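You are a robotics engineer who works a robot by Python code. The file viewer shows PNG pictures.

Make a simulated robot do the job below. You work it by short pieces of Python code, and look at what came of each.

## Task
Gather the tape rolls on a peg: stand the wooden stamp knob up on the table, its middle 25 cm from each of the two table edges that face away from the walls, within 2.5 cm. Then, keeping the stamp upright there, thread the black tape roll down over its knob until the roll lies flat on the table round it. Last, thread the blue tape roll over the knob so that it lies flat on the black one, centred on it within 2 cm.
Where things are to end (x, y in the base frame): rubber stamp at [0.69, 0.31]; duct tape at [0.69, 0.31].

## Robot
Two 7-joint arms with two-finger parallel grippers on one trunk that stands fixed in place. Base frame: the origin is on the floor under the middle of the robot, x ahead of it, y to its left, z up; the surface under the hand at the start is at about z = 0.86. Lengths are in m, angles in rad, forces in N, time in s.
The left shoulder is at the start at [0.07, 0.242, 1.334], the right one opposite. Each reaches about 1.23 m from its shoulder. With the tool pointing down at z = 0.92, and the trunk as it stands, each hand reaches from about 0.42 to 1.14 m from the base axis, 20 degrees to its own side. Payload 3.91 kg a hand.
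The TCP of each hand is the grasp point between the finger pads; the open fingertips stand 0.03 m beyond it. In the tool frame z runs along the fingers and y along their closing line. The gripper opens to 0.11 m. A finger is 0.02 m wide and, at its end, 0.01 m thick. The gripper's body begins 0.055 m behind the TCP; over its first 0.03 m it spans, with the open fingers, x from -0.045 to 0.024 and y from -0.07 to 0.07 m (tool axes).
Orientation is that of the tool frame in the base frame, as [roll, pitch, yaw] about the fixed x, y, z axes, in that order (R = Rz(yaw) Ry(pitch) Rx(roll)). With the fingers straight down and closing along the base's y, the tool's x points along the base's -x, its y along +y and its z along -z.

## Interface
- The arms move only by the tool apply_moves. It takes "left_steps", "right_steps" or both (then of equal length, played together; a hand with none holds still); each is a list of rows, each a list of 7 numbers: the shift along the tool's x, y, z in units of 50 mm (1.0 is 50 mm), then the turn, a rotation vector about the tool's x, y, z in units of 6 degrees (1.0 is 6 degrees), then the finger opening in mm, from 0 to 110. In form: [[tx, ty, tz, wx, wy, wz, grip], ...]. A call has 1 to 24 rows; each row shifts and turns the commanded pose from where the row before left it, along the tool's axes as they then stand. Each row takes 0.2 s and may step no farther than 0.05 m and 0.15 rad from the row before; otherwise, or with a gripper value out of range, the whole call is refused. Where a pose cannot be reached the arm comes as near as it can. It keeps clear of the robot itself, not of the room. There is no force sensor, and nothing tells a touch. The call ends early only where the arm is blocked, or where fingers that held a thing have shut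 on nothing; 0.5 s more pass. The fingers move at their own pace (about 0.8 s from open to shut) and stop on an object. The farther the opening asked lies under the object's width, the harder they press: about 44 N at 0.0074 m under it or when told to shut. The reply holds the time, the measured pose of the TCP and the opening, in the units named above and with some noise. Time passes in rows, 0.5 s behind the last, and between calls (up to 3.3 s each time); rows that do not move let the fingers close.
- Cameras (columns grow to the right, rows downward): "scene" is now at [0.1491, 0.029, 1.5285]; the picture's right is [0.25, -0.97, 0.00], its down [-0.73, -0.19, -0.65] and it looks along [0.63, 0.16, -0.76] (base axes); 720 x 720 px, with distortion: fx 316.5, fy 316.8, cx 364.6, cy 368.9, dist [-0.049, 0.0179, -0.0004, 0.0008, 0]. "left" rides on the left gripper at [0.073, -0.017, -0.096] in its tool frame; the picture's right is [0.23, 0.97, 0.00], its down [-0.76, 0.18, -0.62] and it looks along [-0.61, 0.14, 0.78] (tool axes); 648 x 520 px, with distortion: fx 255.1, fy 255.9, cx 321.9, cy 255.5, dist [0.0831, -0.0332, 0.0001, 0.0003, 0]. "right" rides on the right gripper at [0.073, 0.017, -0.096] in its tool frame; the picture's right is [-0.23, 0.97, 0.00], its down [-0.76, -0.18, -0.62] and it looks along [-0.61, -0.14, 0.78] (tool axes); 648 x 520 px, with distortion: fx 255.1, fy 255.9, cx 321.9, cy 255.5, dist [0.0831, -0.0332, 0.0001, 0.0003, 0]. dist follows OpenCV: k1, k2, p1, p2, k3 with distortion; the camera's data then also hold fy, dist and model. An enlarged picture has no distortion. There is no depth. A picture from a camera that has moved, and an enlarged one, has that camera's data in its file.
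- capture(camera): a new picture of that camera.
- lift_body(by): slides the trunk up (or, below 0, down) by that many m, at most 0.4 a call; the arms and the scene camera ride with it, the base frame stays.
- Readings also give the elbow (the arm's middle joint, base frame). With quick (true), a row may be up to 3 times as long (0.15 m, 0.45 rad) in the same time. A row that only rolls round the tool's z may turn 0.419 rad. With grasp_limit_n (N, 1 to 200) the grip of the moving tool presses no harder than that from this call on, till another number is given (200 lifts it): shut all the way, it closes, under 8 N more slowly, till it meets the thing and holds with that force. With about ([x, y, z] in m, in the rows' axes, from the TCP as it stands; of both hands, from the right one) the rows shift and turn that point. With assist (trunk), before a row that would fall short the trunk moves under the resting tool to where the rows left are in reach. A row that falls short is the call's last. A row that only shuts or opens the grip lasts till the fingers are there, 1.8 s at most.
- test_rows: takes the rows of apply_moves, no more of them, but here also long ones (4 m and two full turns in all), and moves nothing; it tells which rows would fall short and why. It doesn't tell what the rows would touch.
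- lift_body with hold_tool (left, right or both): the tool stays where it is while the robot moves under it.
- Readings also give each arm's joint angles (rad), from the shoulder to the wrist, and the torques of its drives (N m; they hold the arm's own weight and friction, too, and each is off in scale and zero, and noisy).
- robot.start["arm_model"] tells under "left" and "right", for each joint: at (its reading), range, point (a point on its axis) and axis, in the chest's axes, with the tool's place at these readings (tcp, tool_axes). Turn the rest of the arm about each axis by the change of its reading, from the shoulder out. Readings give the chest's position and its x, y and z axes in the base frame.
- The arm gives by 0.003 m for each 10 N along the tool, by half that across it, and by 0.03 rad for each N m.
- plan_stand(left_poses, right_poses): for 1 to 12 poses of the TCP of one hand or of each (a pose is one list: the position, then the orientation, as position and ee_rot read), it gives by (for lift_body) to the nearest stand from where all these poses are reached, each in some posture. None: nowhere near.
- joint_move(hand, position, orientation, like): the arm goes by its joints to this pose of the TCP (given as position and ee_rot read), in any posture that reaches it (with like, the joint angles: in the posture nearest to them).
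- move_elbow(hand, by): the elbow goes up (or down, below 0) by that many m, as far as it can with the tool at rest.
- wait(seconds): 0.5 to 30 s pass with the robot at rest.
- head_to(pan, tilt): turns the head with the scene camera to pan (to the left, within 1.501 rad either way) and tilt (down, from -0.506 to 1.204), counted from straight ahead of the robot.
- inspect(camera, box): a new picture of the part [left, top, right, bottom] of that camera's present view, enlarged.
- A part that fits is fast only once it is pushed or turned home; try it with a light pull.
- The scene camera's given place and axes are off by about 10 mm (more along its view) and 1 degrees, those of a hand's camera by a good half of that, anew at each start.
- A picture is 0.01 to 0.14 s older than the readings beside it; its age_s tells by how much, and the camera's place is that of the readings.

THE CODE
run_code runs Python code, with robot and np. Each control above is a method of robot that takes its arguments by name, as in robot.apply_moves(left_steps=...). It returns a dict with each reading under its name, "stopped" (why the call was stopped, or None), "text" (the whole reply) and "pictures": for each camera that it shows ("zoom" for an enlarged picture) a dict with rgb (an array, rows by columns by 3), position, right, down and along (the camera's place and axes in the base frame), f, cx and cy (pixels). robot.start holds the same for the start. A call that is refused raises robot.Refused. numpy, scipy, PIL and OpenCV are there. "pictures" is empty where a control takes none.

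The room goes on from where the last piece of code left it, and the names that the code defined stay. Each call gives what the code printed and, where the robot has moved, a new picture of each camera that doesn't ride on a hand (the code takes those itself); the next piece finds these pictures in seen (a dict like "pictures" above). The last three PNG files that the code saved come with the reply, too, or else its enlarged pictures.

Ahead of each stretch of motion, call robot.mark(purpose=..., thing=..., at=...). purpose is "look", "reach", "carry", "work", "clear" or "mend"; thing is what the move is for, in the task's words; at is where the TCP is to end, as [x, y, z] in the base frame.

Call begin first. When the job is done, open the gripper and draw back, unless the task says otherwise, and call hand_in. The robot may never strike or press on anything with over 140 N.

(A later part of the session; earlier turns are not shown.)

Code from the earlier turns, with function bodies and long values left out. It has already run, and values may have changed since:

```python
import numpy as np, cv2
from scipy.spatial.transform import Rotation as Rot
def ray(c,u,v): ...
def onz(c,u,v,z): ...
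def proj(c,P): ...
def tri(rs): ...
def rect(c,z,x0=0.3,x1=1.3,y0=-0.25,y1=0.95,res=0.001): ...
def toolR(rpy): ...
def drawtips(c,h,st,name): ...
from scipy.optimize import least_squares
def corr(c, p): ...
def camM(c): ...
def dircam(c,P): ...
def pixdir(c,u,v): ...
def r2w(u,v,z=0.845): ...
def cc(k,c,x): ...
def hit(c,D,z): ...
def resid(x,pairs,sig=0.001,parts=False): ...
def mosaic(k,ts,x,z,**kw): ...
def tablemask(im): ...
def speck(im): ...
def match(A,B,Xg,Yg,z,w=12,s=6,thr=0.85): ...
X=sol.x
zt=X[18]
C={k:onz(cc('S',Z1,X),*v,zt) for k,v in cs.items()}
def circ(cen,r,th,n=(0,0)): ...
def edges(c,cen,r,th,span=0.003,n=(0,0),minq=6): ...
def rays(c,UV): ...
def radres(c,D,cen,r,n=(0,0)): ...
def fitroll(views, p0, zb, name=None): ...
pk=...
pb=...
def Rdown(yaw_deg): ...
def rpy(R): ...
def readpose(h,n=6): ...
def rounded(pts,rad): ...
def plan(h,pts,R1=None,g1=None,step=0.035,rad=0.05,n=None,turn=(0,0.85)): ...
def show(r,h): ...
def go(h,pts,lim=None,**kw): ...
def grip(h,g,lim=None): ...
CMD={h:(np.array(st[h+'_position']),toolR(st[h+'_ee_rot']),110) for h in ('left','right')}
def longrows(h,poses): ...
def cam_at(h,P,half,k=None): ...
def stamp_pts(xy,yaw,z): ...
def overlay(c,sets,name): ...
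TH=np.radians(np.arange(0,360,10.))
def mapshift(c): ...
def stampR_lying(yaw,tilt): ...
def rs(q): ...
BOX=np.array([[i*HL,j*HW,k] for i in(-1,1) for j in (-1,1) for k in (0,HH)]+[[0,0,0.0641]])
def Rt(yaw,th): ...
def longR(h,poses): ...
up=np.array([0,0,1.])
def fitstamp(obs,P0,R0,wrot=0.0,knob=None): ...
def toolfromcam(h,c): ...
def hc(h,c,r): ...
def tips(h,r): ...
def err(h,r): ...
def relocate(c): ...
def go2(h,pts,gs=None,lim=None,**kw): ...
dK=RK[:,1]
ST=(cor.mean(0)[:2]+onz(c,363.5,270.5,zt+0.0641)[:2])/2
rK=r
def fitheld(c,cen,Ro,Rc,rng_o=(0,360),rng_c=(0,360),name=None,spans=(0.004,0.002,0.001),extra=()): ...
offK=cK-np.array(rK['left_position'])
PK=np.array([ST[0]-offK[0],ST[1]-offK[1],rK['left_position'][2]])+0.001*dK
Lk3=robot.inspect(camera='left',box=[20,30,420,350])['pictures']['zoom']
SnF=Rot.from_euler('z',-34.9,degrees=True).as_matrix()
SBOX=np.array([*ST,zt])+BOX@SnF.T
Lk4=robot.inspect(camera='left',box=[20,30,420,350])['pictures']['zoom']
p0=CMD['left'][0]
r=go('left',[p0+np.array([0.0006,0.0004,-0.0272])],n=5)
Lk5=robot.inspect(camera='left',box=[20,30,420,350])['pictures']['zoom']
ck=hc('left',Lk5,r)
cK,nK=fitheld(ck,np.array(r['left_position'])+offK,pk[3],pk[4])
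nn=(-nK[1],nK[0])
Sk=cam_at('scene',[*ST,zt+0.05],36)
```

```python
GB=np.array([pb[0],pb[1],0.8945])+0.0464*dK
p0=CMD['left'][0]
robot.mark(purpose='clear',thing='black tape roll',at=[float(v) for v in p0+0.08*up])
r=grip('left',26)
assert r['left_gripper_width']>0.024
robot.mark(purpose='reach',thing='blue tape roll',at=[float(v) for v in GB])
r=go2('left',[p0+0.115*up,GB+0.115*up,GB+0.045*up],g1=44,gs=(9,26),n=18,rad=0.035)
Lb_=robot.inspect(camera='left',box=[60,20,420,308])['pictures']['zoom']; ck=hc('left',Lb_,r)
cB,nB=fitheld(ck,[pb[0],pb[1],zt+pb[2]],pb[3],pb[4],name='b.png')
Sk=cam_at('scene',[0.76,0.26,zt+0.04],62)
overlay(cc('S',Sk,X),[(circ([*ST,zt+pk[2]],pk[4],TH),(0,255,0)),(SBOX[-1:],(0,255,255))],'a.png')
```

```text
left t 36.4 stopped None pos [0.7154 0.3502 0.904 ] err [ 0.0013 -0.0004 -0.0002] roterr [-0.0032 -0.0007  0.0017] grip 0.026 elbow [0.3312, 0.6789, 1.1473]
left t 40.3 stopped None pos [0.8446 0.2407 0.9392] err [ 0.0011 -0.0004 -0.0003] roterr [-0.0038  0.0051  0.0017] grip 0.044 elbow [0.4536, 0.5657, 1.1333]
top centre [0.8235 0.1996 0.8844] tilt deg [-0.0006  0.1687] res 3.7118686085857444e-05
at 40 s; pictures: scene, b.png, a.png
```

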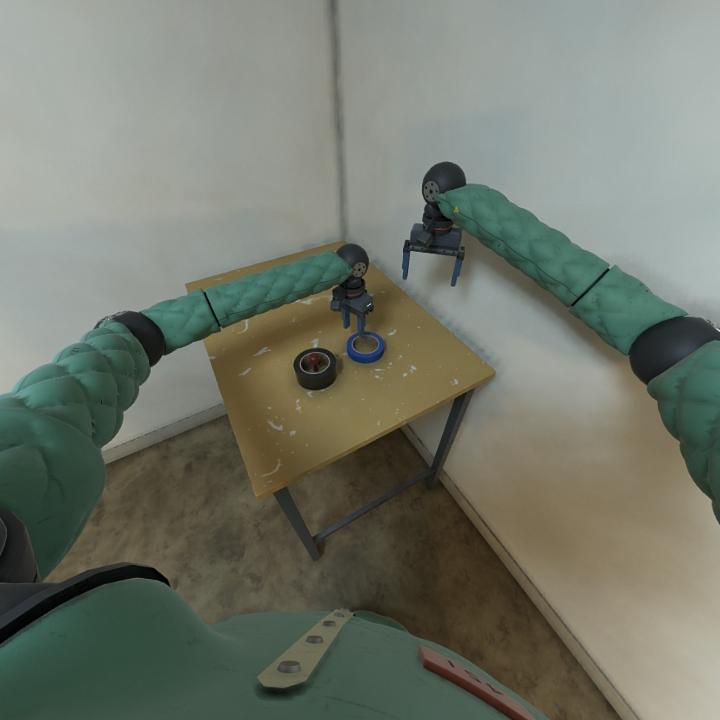

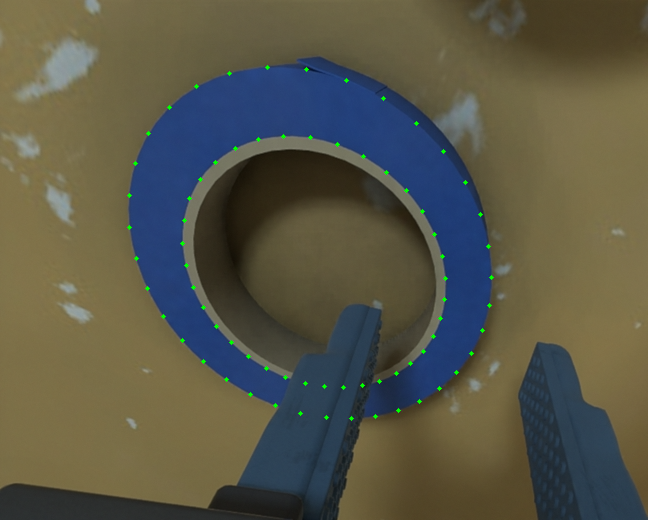

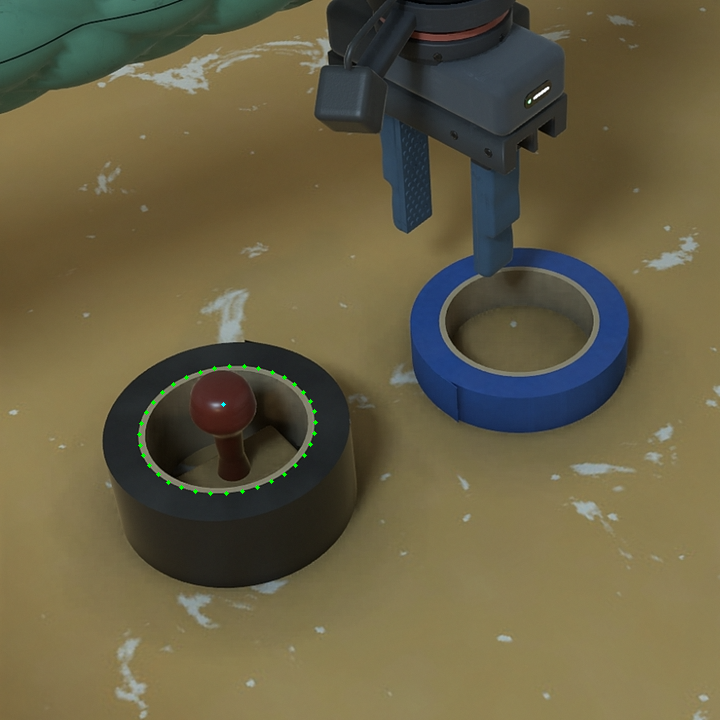

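```python
GB=np.array([cB[0],cB[1],0.8942])+0.0464*dK
r=go('left',[GB-err('left',r)],n=5)
r=grip('left',0); rB=r
Lb2=robot.inspect(camera='left',box=[20,30,420,350])['pictures']['zoom']; ck=hc('left',Lb2,r)
cB,nB=fitheld(ck,cB,pb[3],pb[4]); offB=cB-np.array(r['left_position']); print(offB)
assert 0.015<r['left_gripper_width']<0.022
PB=np.array([0.6948-offB[0],0.3067-offB[1],rB['left_position'][2]+pk[2]])
robot.mark(purpose='carry',thing='blue tape roll',at=[float(v) for v in PB])
p0=CMD['left'][0]; e=np.array([0.001,-0.0006,0])
r=go2('left',[p0+0.11*up,PB-e+0.062*up,PB-e+0.02*up],n=15,rad=0.035)
Lb3=robot.inspect(camera='left',box=[20,30,420,350])['pictures']['zoom']; ck=hc('left',Lb3,r)
cB,nB=fitheld(ck,np.array(r['left_position'])+offB,pb[3],pb[4],name='b.png'); print(cB-r['left_position'],r['left_joint torques'])
Sk=cam_at('scene',[*ST,zt+0.06],40)
overlay(cc('S',Sk,X),[(circ([0.6948,0.3067,cB[2]],pb[4],TH),(0,255,0)),(SBOX[-1:],(0,255,255))],'a.png')
```

```text
left t 41.7 stopped None pos [0.8435 0.2419 0.8937] err [ 0.0015 -0.0002 -0.0008] roterr [-0.0046  0.0033  0.0017] grip 0.044 elbow [0.4485, 0.5619, 1.1167]
left t 42.7 stopped None pos [0.8434 0.2419 0.8941] err [ 0.0014 -0.0002 -0.0004] roterr [-0.0027 -0.002   0.0017] grip 0.0176 elbow [0.4481, 0.5658, 1.1159]
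top centre [0.8244 0.1995 0.8843] tilt deg [-0.0421 -0.0968] res 3.8695158351927106e-05
[-0.019  -0.0424 -0.0098]
left t 46.1 stopped None pos [0.7135 0.3485 0.9621] err [ 0.0007 -0.0012 -0.    ] roterr [-0.0023 -0.0011  0.0017] grip 0.0176 elbow [0.3341, 0.6858, 1.1667]
top centre [0.6945 0.306  0.9523] tilt deg [-0.0507 -0.0582] res 5.217026004022268e-05
[-0.019  -0.0425 -0.0098] [31.77, 14.77, 19.54, 1.98, 0.11, -0.41, -0.1]
at 46 s; pictures: scene, b.png, a.png
```

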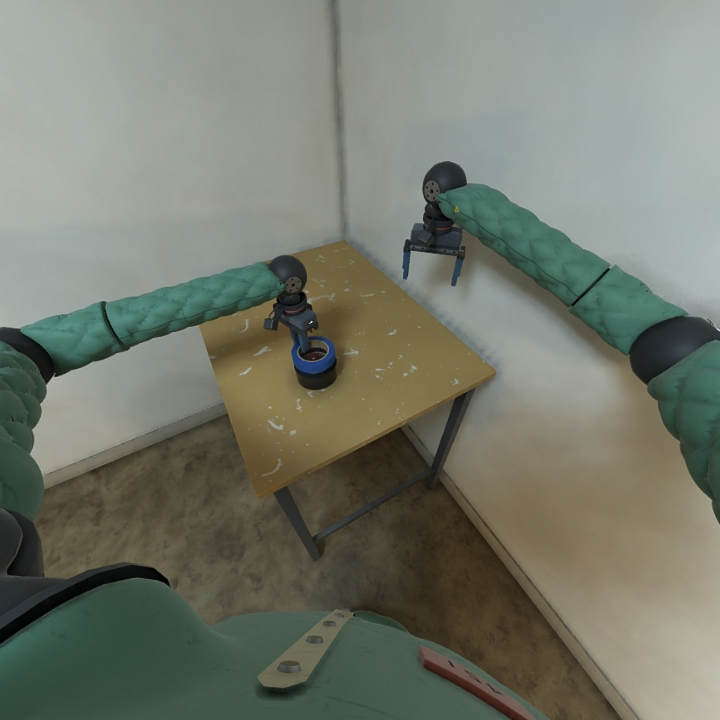

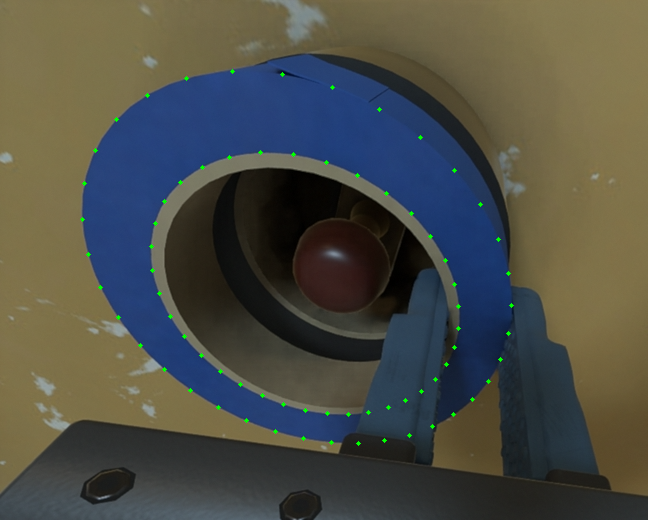

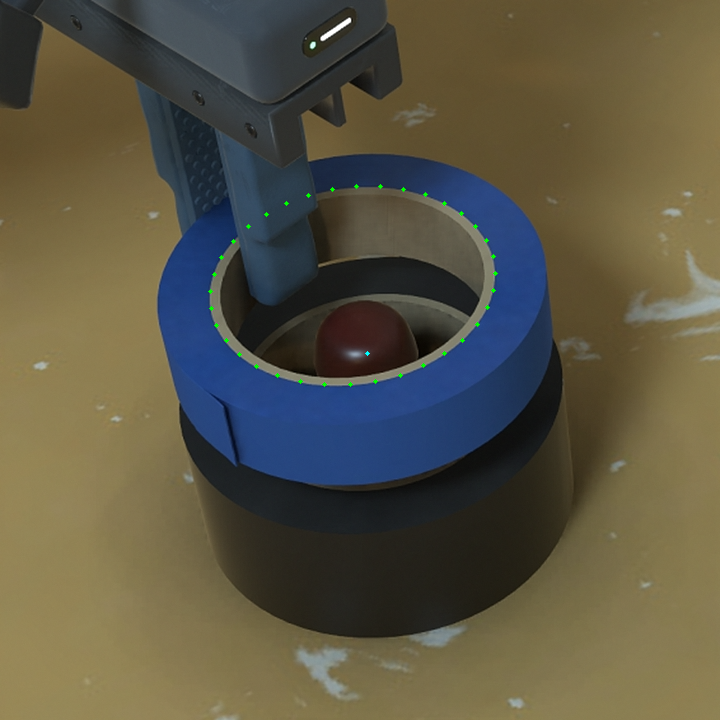

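```python
r=go('left',[CMD['left'][0]+np.array([0,0.0003,-0.0208])],n=4)
Lb4=robot.inspect(camera='left',box=[20,30,420,350])['pictures']['zoom']; ck=hc('left',Lb4,r)
cB,nB=fitheld(ck,np.array(r['left_position'])+offB,pb[3],pb[4],name='b.png'); print(cB-r['left_position'],r['left_joint torques'],'expected top',zt+pk[2]+pb[2])
Sk=cam_at('scene',[*ST,zt+0.06],40)
overlay(cc('S',Sk,X),[(circ([0.6948,0.3067,zt+pk[2]+pb[2]],pb[4],TH),(0,255,0)),(SBOX[-1:],(0,255,255))],'a.png')
```

```text
left t 47.1 stopped None pos [0.7143 0.3492 0.9419] err [ 0.0015 -0.0008  0.0006] roterr [-0.0023 -0.0011  0.0017] grip 0.0176 elbow [0.3347, 0.6826, 1.162]
top centre [0.6953 0.3067 0.9321] tilt deg [-0.0596 -0.0341] res 4.537523399635729e-05
[-0.019  -0.0425 -0.0098] [30.44, 14.62, 18.62, 2.44, 0.21, -0.31, -0.05] expected top 0.9322280170630489
at 47 s; pictures: scene, b.png, a.png
```

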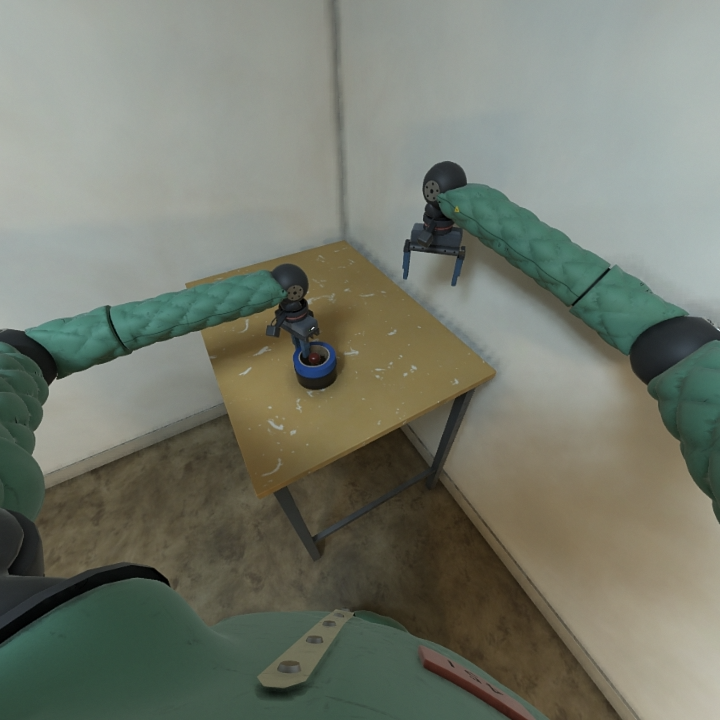

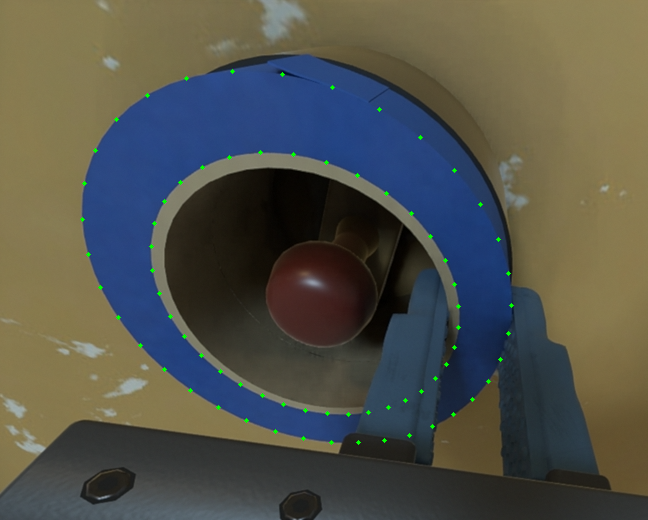

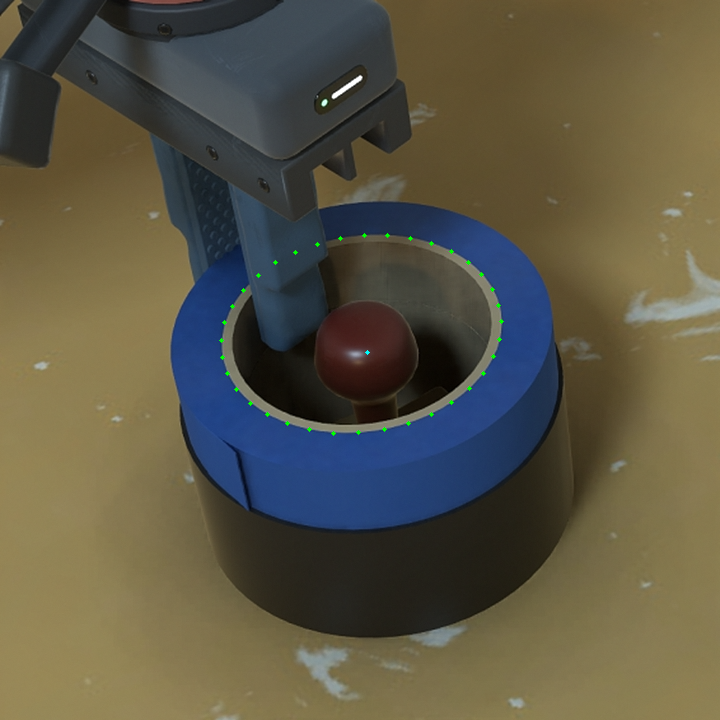

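```python
p0=CMD['left'][0]; end=np.array([0.68,0.48,1.10])
robot.mark(purpose='clear',thing='blue tape roll',at=[float(v) for v in end])
r=grip('left',26)
assert r['left_gripper_width']>0.024
r=go2('left',[p0+0.09*up,end],g1=110,gs=(6,26),n=10,rad=0.04)
Sf=cam_at('scene',[*ST,zt+0.05],34); cS=cc('S',Sf,X)
Lf=cam_at('left',[*ST,zt+0.05],100); cL=hc('left',Lf,r)
cB,nB=fitheld(cS,[0.695,0.3067,zt+0.073],pb[3],pb[4],rng_o=(-50,100),extra=[(cL,pb[4],(0,360))])
overlay(cS,[(circ(cB,pb[4],TH),(0,255,0)),(circ([0.6948,0.3067,zt],pk[3],TH[12:30]),(255,255,0)),(SBOX[-1:],(0,255,255))],'a.png')
overlay(cL,[(SBOX[-1:],(0,255,255))],'b.png')
for k in ('left','right'):
    d=(C[k]-C['near'])[:2]; d/=np.linalg.norm(d); w=ST-C['near'][:2]; print('edge',k,abs(d[0]*w[1]-d[1]*w[0]))
```

```text
left t 47.9 stopped None pos [0.7117 0.3487 0.9421] err [-0.0011 -0.0013  0.0008] roterr [-0.0064  0.0019  0.0027] grip 0.0257 elbow [0.3347, 0.6826, 1.162]
left t 50.3 stopped None pos [0.6797 0.4796 1.0996] err [-0.0003 -0.0004 -0.0004] roterr [-0.0037  0.0028 -0.0013] grip 0.1097 elbow [0.2516, 0.7446, 1.2509]
top centre [0.6962 0.307  0.9305] tilt deg [ 0.0825 -0.0994] res 7.743223380743056e-05
edge left 0.25027991599743454
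edge right 0.24882259125091605
at 50 s; pictures: scene, a.png, b.png
```

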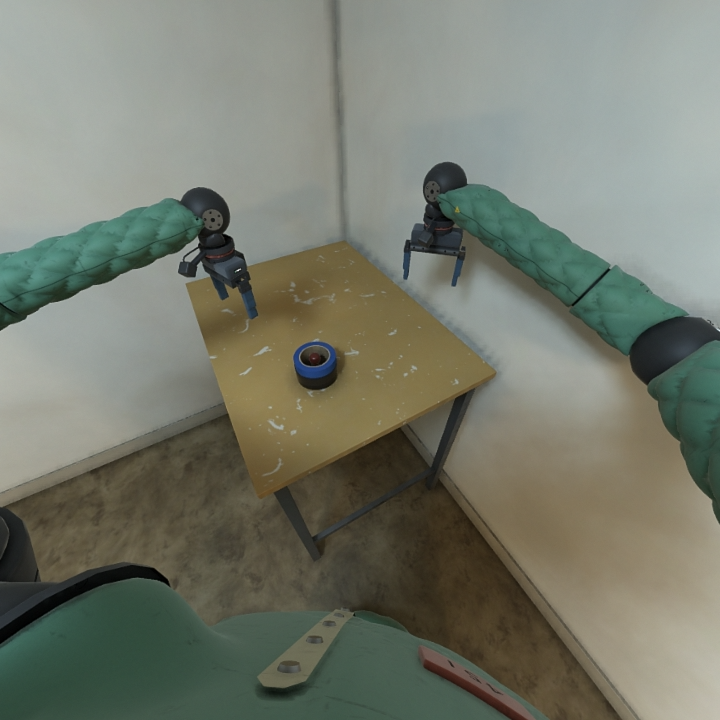

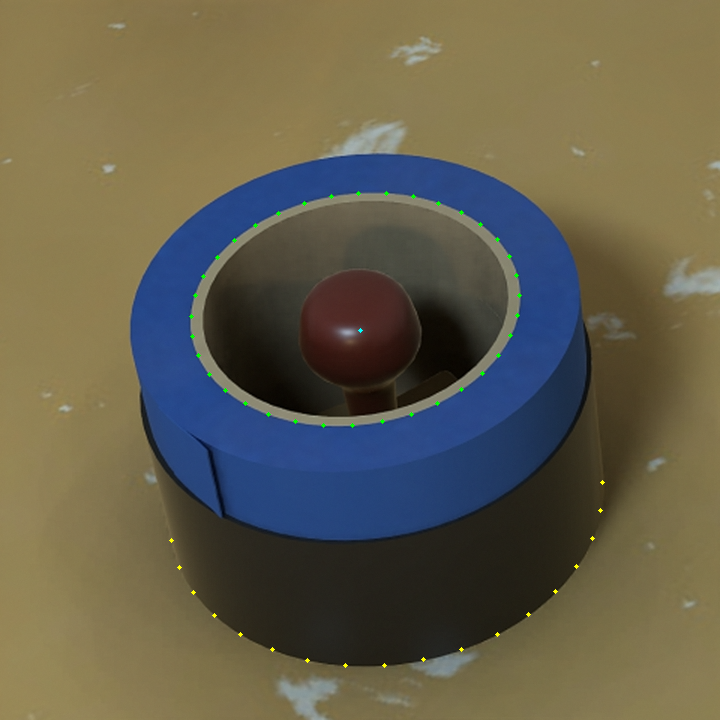

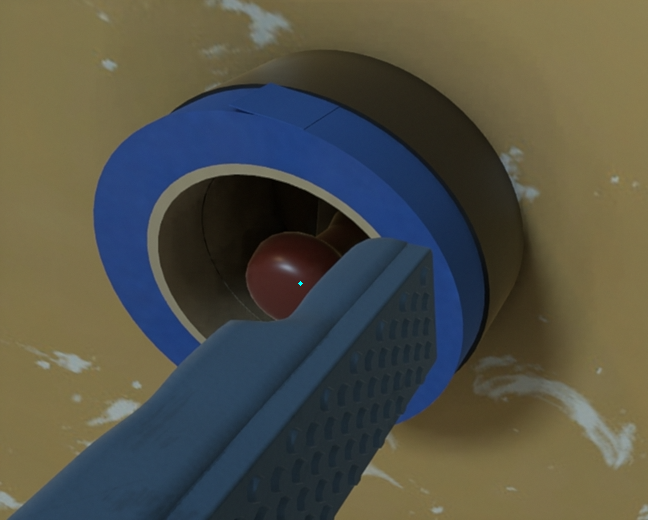

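Request:
hand_in()

```text
Handed in.
```

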